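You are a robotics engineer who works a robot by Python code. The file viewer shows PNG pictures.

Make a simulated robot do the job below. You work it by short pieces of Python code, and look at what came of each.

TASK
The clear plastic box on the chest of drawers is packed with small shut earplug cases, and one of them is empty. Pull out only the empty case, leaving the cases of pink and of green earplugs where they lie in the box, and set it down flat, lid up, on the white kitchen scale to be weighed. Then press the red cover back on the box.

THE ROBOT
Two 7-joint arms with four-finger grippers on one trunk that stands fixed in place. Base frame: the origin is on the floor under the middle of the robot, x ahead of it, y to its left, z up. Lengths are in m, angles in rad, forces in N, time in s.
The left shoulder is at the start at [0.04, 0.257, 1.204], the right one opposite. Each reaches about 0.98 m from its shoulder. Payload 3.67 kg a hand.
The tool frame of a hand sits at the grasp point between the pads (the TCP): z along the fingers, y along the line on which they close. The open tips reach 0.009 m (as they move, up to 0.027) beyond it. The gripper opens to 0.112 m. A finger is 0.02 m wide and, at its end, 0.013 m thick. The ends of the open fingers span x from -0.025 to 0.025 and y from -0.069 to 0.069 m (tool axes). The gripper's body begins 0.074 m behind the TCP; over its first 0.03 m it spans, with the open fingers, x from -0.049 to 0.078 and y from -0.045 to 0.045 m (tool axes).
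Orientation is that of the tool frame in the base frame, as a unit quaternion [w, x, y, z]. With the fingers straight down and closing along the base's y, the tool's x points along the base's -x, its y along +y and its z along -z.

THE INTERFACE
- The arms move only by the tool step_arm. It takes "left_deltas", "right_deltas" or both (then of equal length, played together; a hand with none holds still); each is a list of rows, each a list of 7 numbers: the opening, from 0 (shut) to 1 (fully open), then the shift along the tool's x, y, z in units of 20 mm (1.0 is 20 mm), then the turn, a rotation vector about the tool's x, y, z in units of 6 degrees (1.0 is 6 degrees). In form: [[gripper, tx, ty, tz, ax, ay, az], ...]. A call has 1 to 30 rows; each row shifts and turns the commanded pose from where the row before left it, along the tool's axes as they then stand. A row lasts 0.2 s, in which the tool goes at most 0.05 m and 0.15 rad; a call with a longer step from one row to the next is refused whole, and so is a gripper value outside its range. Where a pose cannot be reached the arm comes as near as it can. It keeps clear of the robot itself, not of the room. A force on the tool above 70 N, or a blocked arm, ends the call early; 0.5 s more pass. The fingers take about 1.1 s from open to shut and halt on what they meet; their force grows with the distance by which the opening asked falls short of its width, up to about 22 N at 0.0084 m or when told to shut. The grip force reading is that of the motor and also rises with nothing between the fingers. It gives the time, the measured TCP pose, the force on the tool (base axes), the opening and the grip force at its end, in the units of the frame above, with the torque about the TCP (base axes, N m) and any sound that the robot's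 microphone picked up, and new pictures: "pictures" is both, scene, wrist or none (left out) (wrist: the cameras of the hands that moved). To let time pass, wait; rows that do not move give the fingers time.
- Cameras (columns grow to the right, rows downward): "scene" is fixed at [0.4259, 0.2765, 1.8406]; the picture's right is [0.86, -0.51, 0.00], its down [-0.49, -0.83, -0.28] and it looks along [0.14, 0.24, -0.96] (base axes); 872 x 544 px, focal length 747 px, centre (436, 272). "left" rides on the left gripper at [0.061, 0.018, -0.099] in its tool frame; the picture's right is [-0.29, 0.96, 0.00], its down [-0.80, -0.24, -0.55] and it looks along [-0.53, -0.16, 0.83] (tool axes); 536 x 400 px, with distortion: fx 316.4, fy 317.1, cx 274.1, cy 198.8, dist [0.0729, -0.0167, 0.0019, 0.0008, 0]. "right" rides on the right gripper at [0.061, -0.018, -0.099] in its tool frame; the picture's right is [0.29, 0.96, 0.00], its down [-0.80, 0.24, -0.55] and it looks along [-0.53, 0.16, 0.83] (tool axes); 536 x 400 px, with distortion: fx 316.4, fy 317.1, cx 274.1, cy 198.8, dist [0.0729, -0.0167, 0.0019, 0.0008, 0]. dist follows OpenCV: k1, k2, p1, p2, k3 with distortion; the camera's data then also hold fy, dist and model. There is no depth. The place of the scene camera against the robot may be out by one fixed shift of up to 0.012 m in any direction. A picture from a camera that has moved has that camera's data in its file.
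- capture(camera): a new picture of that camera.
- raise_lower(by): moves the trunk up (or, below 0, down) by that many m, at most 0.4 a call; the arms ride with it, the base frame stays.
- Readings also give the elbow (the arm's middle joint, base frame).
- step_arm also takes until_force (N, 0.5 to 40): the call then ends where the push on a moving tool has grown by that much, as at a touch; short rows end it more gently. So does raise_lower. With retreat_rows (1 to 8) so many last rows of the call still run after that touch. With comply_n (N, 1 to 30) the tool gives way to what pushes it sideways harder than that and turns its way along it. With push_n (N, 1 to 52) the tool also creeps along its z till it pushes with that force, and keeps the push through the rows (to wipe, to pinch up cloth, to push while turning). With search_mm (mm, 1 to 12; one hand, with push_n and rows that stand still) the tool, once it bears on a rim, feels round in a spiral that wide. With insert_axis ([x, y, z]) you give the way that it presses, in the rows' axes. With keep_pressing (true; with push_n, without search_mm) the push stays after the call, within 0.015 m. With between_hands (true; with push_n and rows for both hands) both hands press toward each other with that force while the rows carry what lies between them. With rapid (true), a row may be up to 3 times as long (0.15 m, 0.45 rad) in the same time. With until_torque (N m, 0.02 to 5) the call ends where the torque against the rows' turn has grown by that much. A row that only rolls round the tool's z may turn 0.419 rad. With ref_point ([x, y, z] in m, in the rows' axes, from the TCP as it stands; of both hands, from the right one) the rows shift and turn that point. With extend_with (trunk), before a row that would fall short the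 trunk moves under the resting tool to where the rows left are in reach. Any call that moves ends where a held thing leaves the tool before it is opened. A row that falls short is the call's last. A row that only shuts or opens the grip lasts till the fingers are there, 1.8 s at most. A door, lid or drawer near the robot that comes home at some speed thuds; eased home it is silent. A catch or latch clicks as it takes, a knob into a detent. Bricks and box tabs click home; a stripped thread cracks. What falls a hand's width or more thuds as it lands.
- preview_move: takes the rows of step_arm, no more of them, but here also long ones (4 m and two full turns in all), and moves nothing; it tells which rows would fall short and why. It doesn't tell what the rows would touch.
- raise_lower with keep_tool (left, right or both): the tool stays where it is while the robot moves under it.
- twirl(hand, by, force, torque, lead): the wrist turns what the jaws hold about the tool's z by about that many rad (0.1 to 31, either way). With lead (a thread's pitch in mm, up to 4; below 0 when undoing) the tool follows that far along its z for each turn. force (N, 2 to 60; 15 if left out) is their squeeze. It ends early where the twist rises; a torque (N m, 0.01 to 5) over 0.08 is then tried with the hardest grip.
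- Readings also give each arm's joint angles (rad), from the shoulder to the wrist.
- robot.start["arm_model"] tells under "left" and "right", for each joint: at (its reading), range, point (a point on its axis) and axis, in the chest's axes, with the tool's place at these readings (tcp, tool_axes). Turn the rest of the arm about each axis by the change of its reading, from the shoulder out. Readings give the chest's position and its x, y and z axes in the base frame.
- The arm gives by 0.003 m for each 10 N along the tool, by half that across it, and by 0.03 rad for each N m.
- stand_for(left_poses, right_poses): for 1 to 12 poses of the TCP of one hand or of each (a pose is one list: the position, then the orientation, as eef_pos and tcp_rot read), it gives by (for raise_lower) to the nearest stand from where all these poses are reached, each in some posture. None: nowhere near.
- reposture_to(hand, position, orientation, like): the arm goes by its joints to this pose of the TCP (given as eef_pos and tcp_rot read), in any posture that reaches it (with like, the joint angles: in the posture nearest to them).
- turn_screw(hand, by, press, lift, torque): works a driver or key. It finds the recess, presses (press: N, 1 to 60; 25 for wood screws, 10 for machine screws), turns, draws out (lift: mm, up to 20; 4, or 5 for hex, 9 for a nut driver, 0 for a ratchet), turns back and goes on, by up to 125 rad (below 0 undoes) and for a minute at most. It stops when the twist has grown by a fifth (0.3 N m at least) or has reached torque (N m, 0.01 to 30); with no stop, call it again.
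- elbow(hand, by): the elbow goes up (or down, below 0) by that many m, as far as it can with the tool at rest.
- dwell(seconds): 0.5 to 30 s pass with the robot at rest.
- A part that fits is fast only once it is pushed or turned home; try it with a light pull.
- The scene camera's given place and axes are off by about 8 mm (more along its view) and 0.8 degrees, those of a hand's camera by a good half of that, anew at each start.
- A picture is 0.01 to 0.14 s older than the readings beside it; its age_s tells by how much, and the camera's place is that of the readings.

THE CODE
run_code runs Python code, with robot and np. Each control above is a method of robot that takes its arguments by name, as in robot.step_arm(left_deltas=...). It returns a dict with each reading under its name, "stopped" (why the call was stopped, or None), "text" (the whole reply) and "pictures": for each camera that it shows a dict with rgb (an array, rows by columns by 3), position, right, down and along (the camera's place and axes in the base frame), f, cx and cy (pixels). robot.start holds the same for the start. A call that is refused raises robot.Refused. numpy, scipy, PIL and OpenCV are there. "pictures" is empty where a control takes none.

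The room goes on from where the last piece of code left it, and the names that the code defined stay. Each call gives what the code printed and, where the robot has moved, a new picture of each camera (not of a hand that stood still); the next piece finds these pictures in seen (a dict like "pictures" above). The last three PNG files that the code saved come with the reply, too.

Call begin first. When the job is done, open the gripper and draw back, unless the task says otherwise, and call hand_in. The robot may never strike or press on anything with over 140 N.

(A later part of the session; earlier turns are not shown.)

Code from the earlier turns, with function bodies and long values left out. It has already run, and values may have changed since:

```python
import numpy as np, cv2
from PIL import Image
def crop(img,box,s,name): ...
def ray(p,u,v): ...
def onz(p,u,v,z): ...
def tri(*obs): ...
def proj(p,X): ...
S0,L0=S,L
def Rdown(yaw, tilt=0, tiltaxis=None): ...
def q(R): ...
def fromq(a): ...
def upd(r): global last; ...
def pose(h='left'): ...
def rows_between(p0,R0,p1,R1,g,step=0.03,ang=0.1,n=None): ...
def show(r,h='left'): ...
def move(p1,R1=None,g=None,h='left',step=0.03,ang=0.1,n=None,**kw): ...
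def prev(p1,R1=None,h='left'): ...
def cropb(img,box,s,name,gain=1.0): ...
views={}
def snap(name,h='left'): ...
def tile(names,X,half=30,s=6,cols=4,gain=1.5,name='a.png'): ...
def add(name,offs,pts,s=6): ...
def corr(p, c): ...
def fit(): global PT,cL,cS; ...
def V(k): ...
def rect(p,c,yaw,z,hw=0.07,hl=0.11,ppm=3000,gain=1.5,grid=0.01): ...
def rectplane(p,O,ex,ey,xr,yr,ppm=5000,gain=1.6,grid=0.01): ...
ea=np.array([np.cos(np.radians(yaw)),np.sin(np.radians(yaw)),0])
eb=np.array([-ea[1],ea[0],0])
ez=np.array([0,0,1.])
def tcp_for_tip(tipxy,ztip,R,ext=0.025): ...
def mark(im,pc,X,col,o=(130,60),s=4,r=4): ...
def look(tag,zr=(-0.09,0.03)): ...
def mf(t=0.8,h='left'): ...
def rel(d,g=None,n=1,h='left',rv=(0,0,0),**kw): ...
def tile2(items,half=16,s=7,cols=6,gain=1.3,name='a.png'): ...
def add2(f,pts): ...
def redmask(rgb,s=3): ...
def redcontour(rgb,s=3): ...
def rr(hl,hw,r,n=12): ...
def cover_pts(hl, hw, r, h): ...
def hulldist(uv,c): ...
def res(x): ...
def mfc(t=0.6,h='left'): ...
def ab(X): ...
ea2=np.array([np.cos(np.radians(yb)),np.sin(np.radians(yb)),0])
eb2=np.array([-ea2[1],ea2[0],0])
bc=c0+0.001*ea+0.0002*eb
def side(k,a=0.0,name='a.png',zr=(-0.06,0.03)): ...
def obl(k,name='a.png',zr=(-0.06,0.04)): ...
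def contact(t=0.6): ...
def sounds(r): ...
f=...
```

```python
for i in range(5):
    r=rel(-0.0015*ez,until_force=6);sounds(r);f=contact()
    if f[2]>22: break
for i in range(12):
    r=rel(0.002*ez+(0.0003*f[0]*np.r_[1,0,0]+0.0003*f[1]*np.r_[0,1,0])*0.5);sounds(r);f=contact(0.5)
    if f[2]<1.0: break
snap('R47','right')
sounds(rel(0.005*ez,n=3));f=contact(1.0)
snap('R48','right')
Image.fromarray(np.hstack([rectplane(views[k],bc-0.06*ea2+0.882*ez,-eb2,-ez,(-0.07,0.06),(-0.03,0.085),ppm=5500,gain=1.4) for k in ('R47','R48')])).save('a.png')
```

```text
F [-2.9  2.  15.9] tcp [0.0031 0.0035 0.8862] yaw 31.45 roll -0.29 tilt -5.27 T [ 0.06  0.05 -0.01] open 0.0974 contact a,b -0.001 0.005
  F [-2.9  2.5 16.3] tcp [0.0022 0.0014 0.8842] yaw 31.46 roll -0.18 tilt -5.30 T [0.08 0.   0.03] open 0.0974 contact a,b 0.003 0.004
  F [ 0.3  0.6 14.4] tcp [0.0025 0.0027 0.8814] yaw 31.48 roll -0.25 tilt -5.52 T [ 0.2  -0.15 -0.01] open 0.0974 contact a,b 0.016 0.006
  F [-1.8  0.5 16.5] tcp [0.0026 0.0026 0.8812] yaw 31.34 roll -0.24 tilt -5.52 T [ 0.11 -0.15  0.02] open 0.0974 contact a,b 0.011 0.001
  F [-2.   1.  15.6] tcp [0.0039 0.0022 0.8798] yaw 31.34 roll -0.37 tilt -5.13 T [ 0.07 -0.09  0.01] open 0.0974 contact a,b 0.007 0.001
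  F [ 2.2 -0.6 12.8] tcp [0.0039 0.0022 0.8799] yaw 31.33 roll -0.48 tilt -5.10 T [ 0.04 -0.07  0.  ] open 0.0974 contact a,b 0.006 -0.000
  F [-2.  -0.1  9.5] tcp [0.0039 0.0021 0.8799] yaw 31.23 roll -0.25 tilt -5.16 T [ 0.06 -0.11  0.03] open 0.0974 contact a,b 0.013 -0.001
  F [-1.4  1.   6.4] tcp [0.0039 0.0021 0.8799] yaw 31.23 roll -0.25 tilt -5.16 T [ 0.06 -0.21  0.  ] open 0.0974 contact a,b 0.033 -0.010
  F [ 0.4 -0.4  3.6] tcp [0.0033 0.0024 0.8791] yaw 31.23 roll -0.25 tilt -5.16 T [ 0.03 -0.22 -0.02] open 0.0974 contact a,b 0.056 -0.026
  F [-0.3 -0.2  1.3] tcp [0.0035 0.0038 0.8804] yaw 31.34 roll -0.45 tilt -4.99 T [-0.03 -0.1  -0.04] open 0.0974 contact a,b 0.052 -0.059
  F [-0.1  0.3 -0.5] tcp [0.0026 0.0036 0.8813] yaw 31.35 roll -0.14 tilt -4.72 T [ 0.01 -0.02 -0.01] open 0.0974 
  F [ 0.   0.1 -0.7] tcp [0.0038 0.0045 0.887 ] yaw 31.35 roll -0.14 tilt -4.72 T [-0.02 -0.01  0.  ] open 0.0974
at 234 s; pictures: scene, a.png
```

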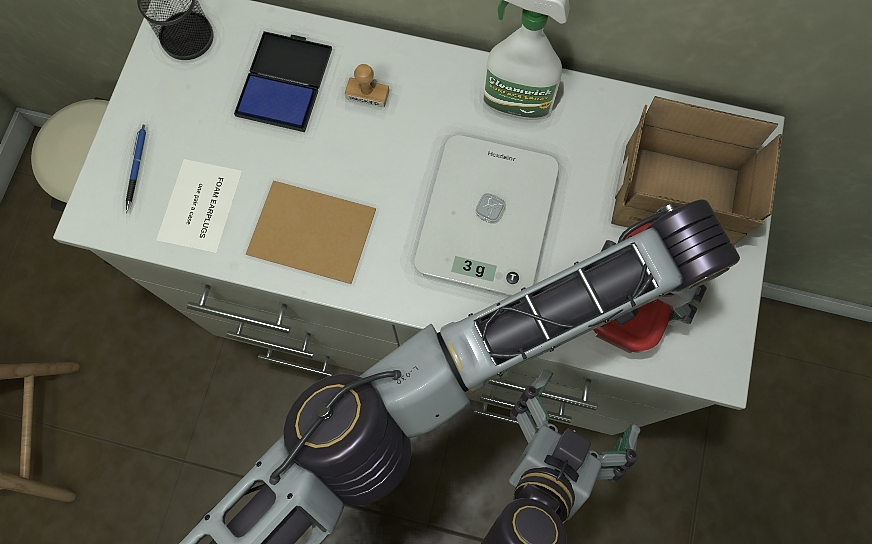

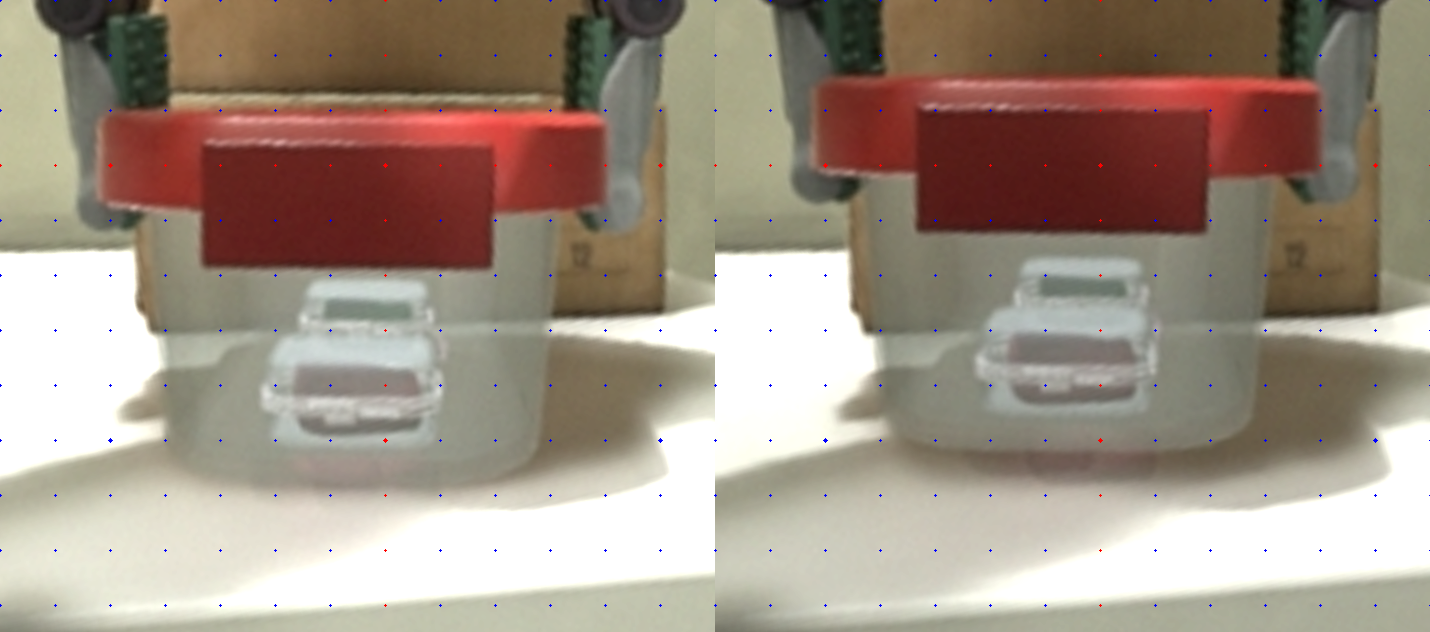

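```python
sounds(rel(-0.003*eb-0.001*ea-0.002*ez,rv=(0,0,0.5),n=3));f=contact(0.5)
for i in range(8):
    r=rel(-0.0015*ez,until_force=3);sounds(r);f=contact(0.5)
    if f[2]>0.3: break
sounds(rel([0,0,0],g=1.0,n=4));contact(0.5)
sounds(rel(0.03*ez,n=5,until_force=4));contact(0.5)
sounds(rel(0.06*ez-0.01*ea,n=5))
snap('L49');snap('R49','right')
Image.fromarray(rectplane(views['R49'],bc-0.06*ea2+0.882*ez,-eb2,-ez,(-0.07,0.06),(-0.03,0.085),ppm=7000,gain=1.4)).save('a.png')
```

```text
F [ 0.1  0.1 -1.3] tcp [0.0024 0.0008 0.8853] yaw 31.82 roll -0.12 tilt -4.61 T [ 0.04 -0.02 -0.01] open 0.0974 
  F [ 0.1  0.  -0.7] tcp [ 0.0017 -0.0017  0.8831] yaw 31.82 roll -0.12 tilt -4.61 T [ 0.03  0.   -0.02] open 0.0974 
  F [ 0.2 -0.  -0.9] tcp [0.0024 0.0005 0.8818] yaw 31.82 roll -0.12 tilt -4.61 T [ 0.   -0.03 -0.01] open 0.0974 
  F [ 0.4 -0.  -0.6] tcp [ 0.0025 -0.0007  0.8823] yaw 31.82 roll -0.12 tilt -4.61 T [0.03 0.02 0.03] open 0.0974 
  F [ 0.2  0.1 -0.7] tcp [ 0.0032 -0.0001  0.8812] yaw 31.82 roll -0.15 tilt -4.72 T [-0.03 -0.02  0.  ] open 0.0974 
  F [-0.2 -0.   1.6] tcp [0.0033 0.     0.8809] yaw 31.93 roll -0.27 tilt -4.68 T [-0.02 -0.13 -0.05] open 0.0974 contact a,b 0.061 -0.053
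  F [-0.2  0.1  0.3] tcp [ 0.0015 -0.0004  0.8789] yaw 31.93 roll -0.27 tilt -4.68 T [ 0.02 -0.02 -0.04] open 0.1113 
  F [-0.   0.   0.1] tcp [0.0023 0.0001 0.909 ] yaw 31.93 roll -0.27 tilt -4.68 T [ 0.01 -0.04  0.  ] open 0.1113
at 247 s; pictures: scene, left, a.png
```

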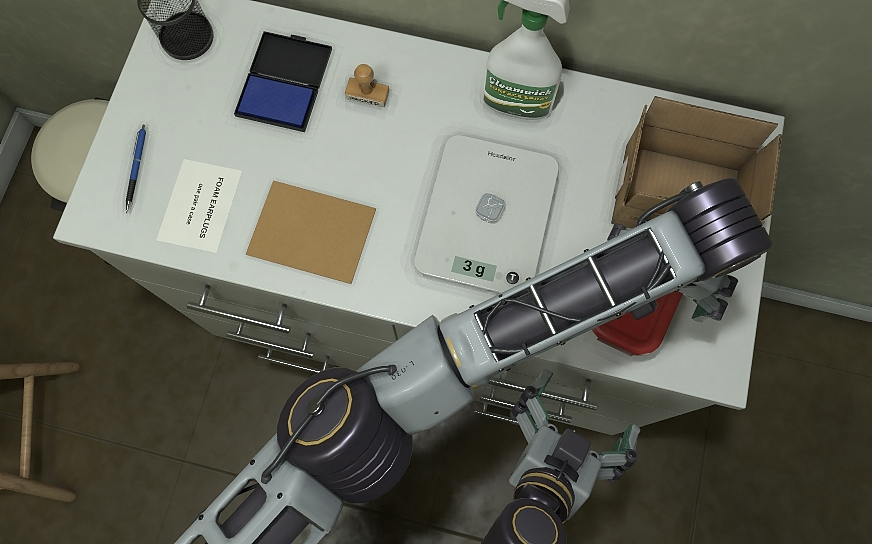

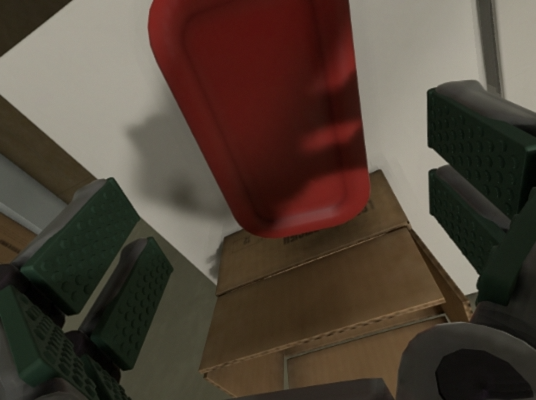

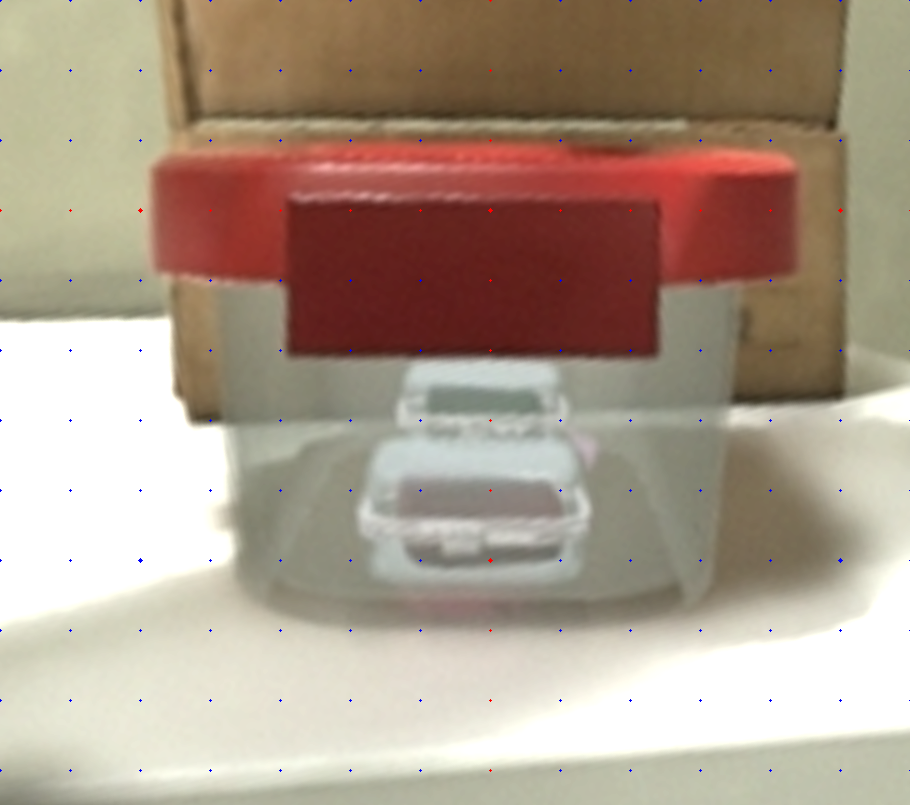

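```python
r=move([0.62,0.42,1.08],Rdown(25,0))
r=move([0.45,0.47,1.08],Rdown(0,0))
r=move([0.68,0.17,0.90],Rdown(45,-52),h='right')
r=move([0.772,0.17,0.89],Rdown(78,-52),h='right',step=0.02)
snap('R50','right');obl('R50',zr=(-0.03,0.08))
```

```text
t 249.3 stop None p [0.6199 0.4207 1.0808] z [ 0.0054  0.0032 -1.    ] y [-0.4198  0.9076  0.0007] F [0.3, 0.5, 0.1] T [-0.02, 0.01, -0.03] open 0.1113 gf 0.1
    ["left joints allow a turn about the tool's z of: [3.665, -2.094]"]
    err [-0.0001  0.0007  0.0008] [ 0.1862 -0.3107 -0.1784]
t 251.6 stop None p [0.4476 0.4673 1.0817] z [-0.004 -0.    -1.   ] y [-0.004  1.     0.   ] F [-0.5, 1.1, -0.4] T [-0.02, 0.0, 0.0] open 0.1113 gf 0.0
    ["left joints allow a turn about the tool's z of: [3.316, -2.443]"]
    err [-0.0024 -0.0027  0.0017] [0.     0.2292 0.2292]
t 253.0 stop None p [0.6803 0.1679 0.9022] z [ 0.5547  0.554  -0.6208] y [-0.7055  0.7087  0.0021] F [0.4, 0.0, 0.4] T [0.04, 0.0, -0.01] open 0.1121 gf 0.0
    ["right joints allow a turn about the tool's z of: [6.283, -2.094]"]
    err [ 0.0003 -0.0021  0.0022] [-0.1774  0.3496 -0.1322]
t 256.1 stop None p [0.7734 0.171  0.8891] z [ 0.1657  0.773  -0.6123] y [-0.9783  0.2069 -0.0035] F [-0.8, 0.2, 0.1] T [0.05, -0.01, -0.01] open 0.1121 gf 0.0
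    ["right joints allow a turn about the tool's z of: [4.363, -1.571]"]
    err [ 0.0014  0.001  -0.0009] [ 0.1932 -0.2478  0.058 ]
at 256 s; pictures: scene, right, left, a.png
```

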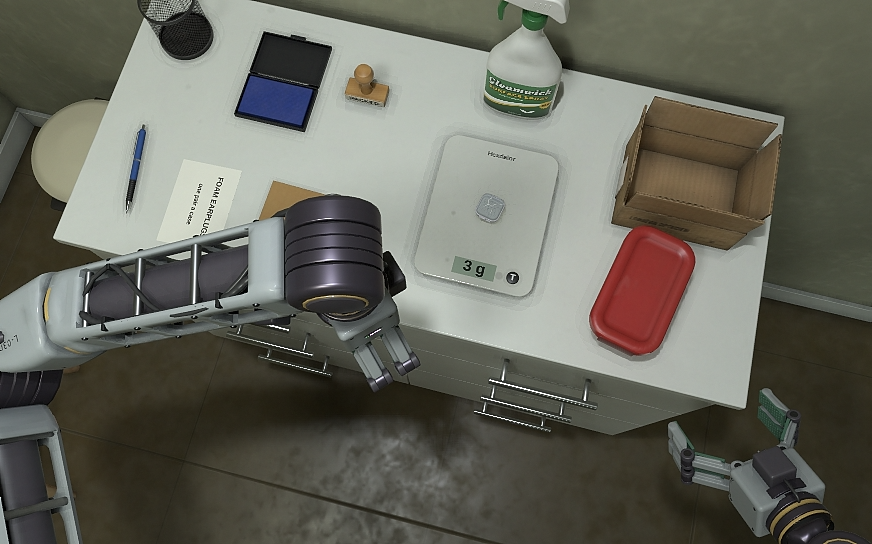

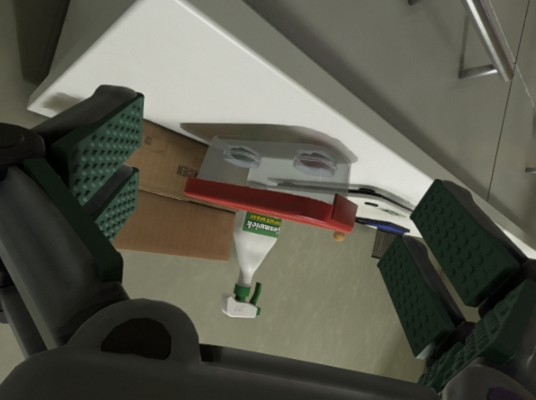

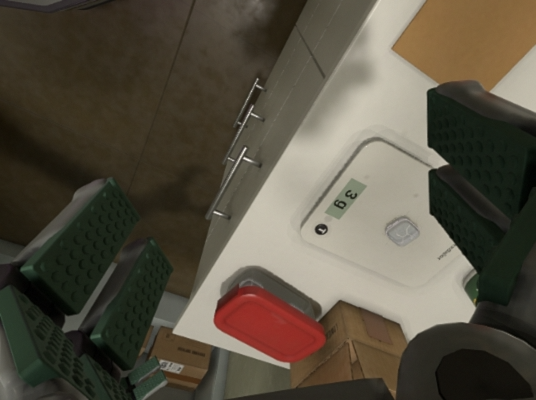

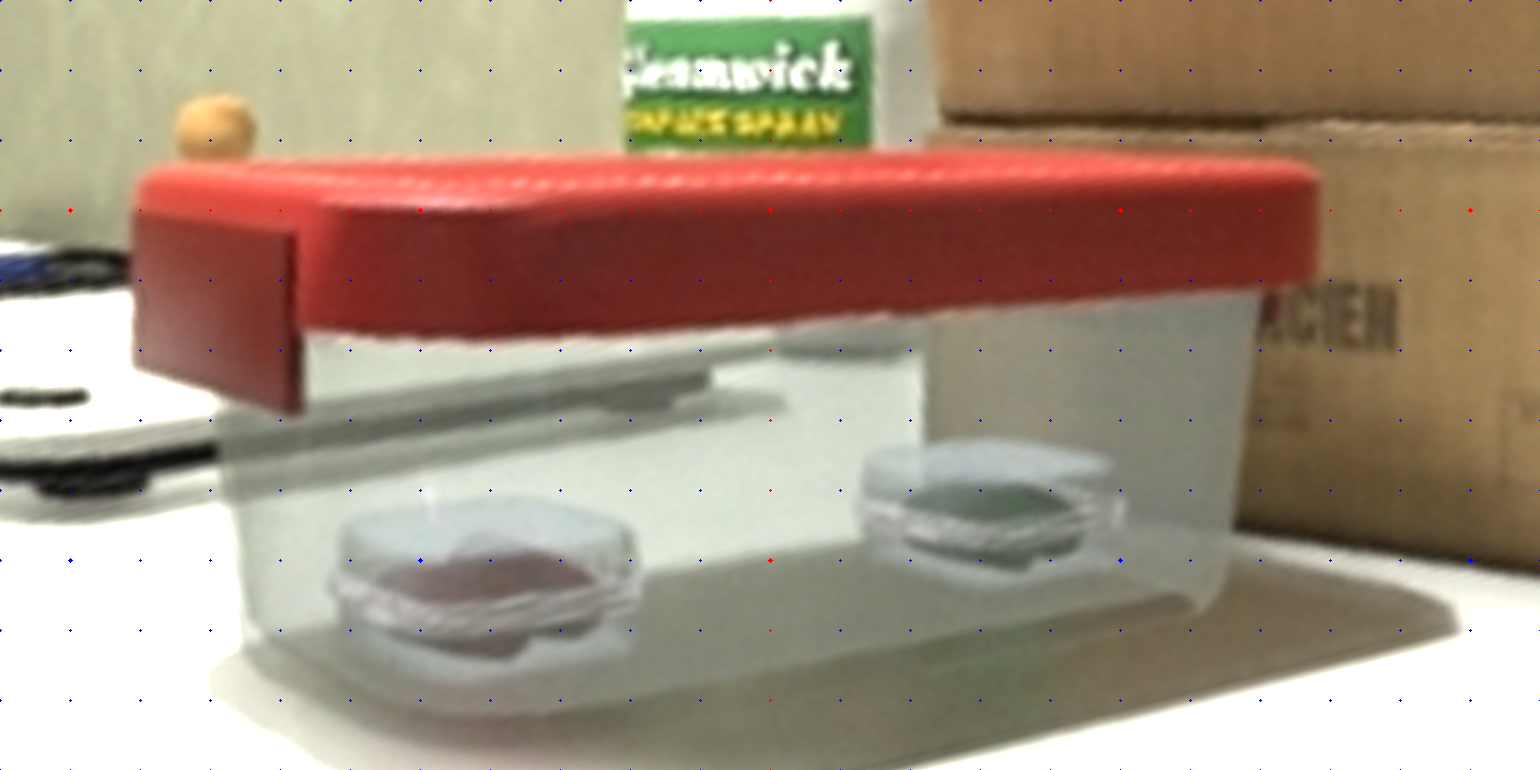

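```python
Image.fromarray(rectplane(views['R50'],bc-0.0487*eb2+0.882*ez,ea2,-ez,(-0.11,0.1),(-0.025,0.075),ppm=7000,gain=1.4)).save('a.png')
r=move([0.62,0.10,0.97],Rdown(45,-40),h='right')
r=move([0.45,0.0,1.05],Rdown(0,0),h='right')
r=upd(robot.dwell(seconds=2))
Sf=robot.capture(camera='scene')['pictures']['scene']
d=np.abs(cv2.GaussianBlur(Sf['rgb'].astype(np.float32),(0,0),1)-cv2.GaussianBlur(S0['rgb'].astype(np.float32),(0,0),1)).max(2)
Image.fromarray(np.clip(d*4,0,255).astype(np.uint8)).save('b.png')
cropb(Sf['rgb'],(400,120,720,370),4,'c.png',1.1)
```

```text
t 258.0 stop None p [0.6589 0.1193 0.9459] z [ 0.3904  0.5834 -0.7122] y [-0.8153  0.5784  0.0269] F [-0.4, 0.1, 0.1] T [0.01, 0.01, -0.02] open 0.1121 gf 0.0
    ['right hand out of reach, approached as far as the arm can: row 6 (row 6: joint 3, 5 at its end (1 is at the shoulder); short by 0.025 m and 0.105 rad)', "right joints allow a turn about the tool's z of: [3.84, -2.094]"]
    err [ 0.0389  0.0193 -0.0241] [ 4.4862 -1.772   9.5805]
t 259.3 stop None p [0.6489 0.1172 0.9494] z [ 0.3887  0.5833 -0.7132] y [-0.8059  0.5905  0.0438] F [-0.3, 0.5, -0.1] T [0.01, -0.01, 0.0] open 0.1121 gf 0.0
    ['right hand out of reach, approached as far as the arm can: row 1 (row 1: joint 3, 5 at its end (1 is at the shoulder); short by 0.01 m and 0.07 rad)', "right joints allow a turn about the tool's z of: [3.84, -2.094]"]
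    err [ 0.1989  0.1172 -0.1006] [ 22.9877 -39.894   49.9892]
at 261 s; pictures: scene, right, a.png, b.png, c.png
```

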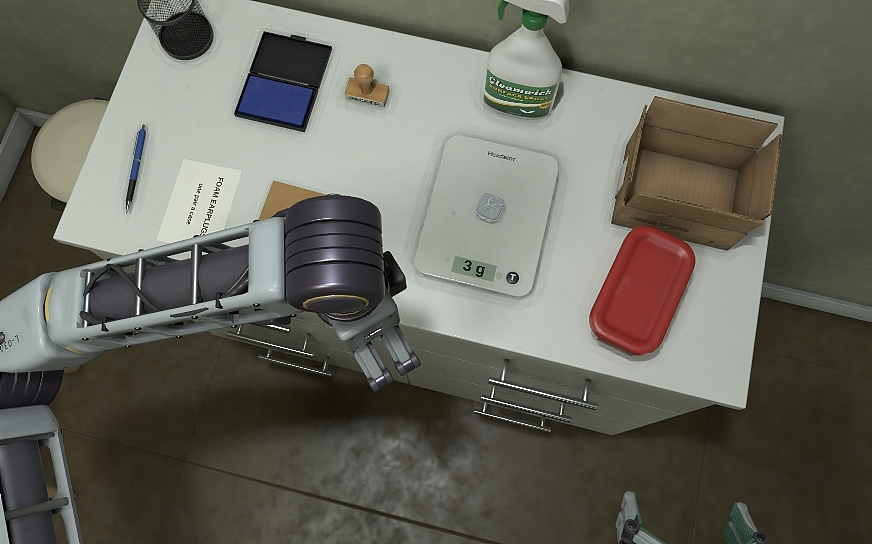

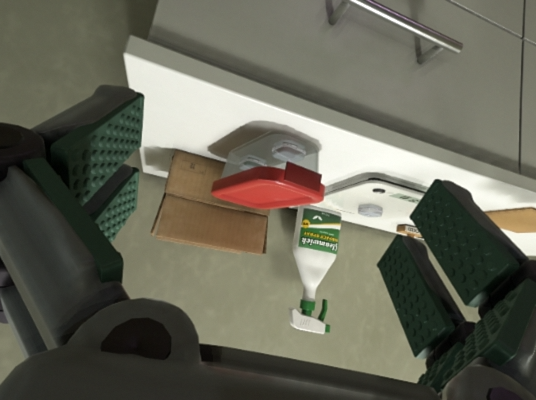

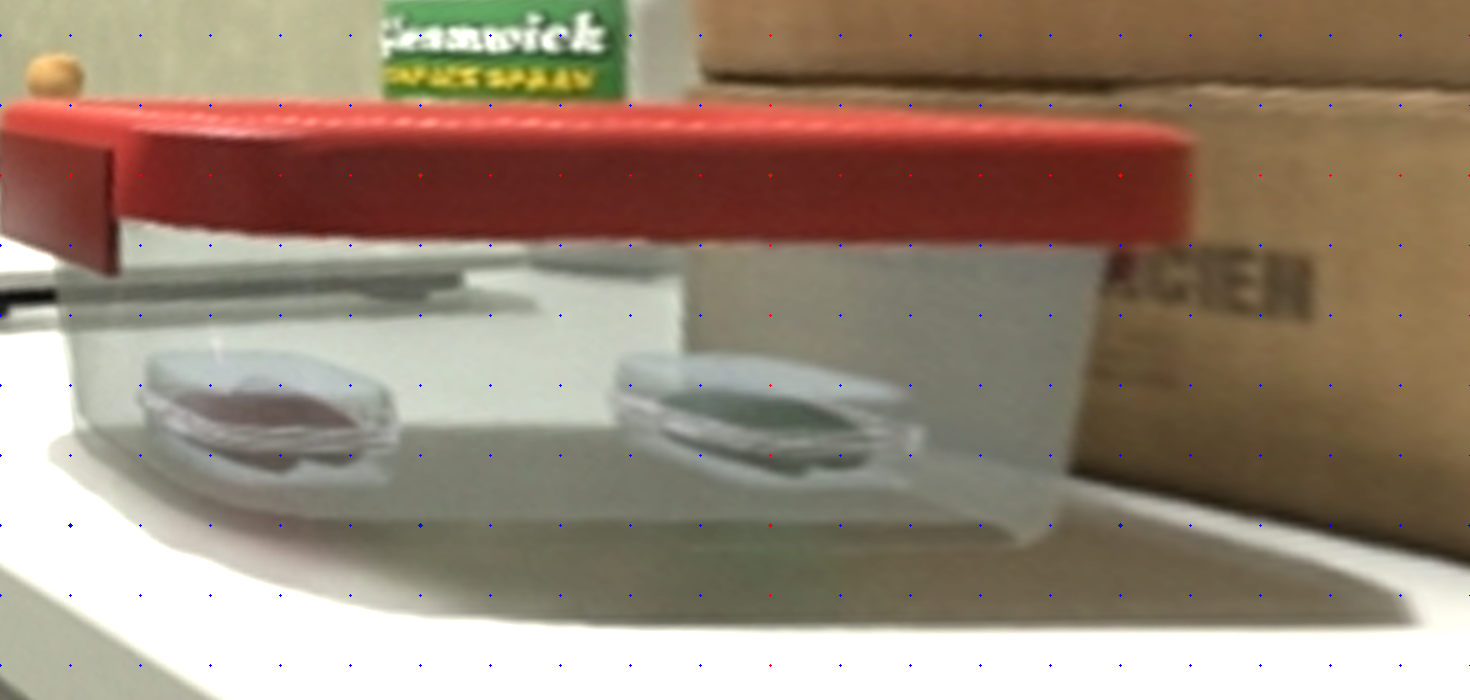

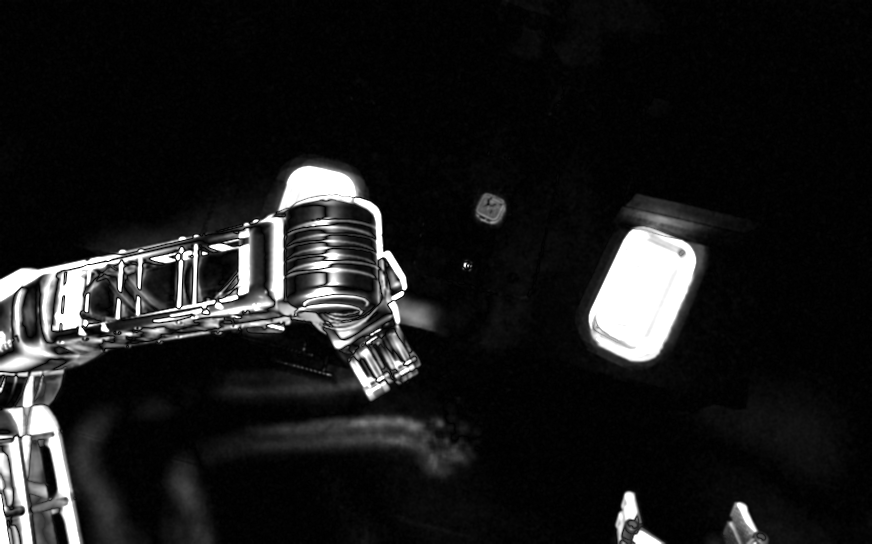

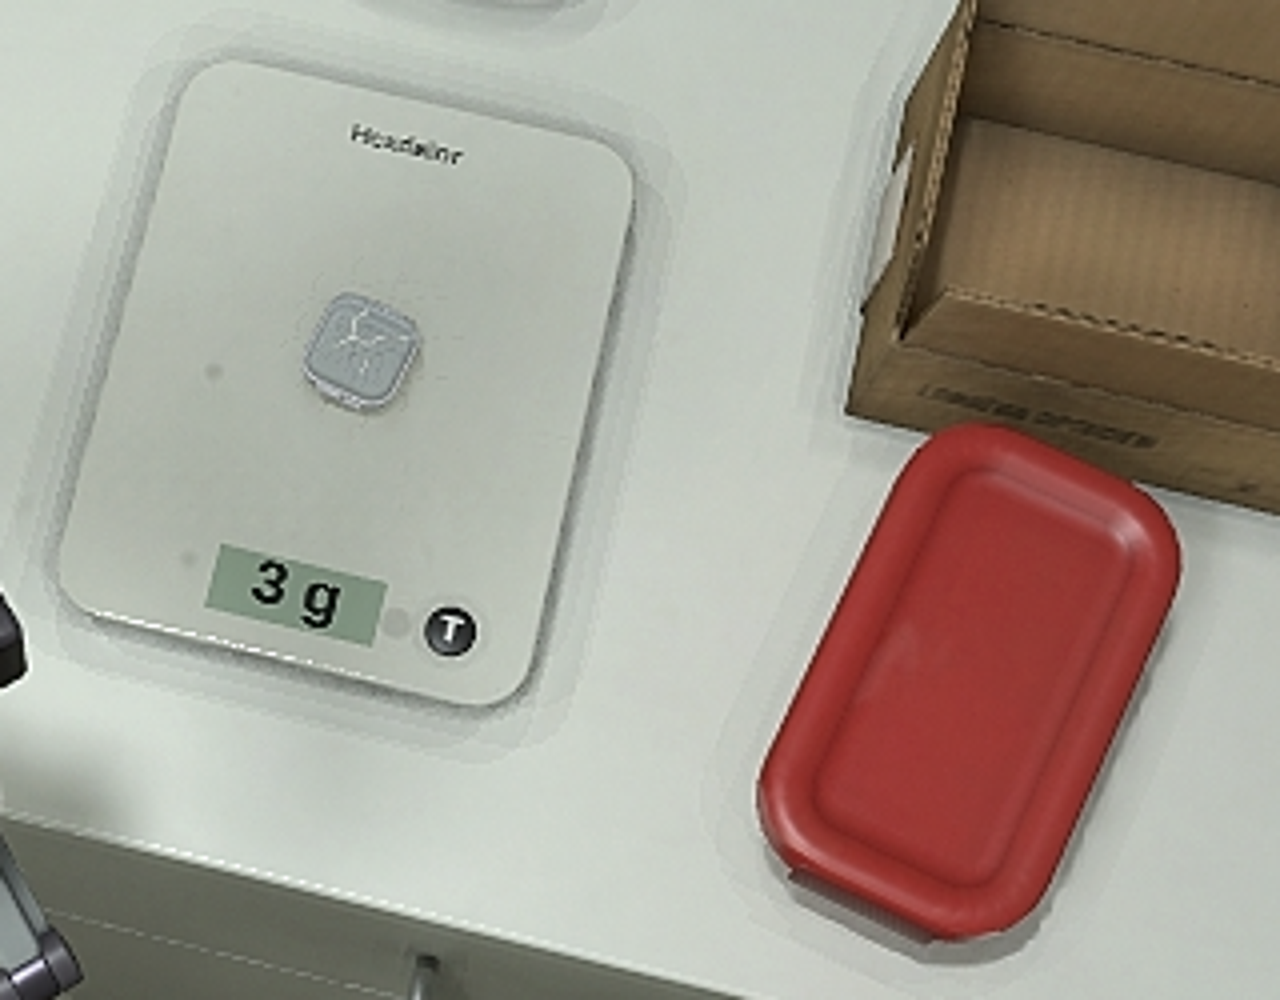

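Request:
hand_in()

```text
Handed in.
```

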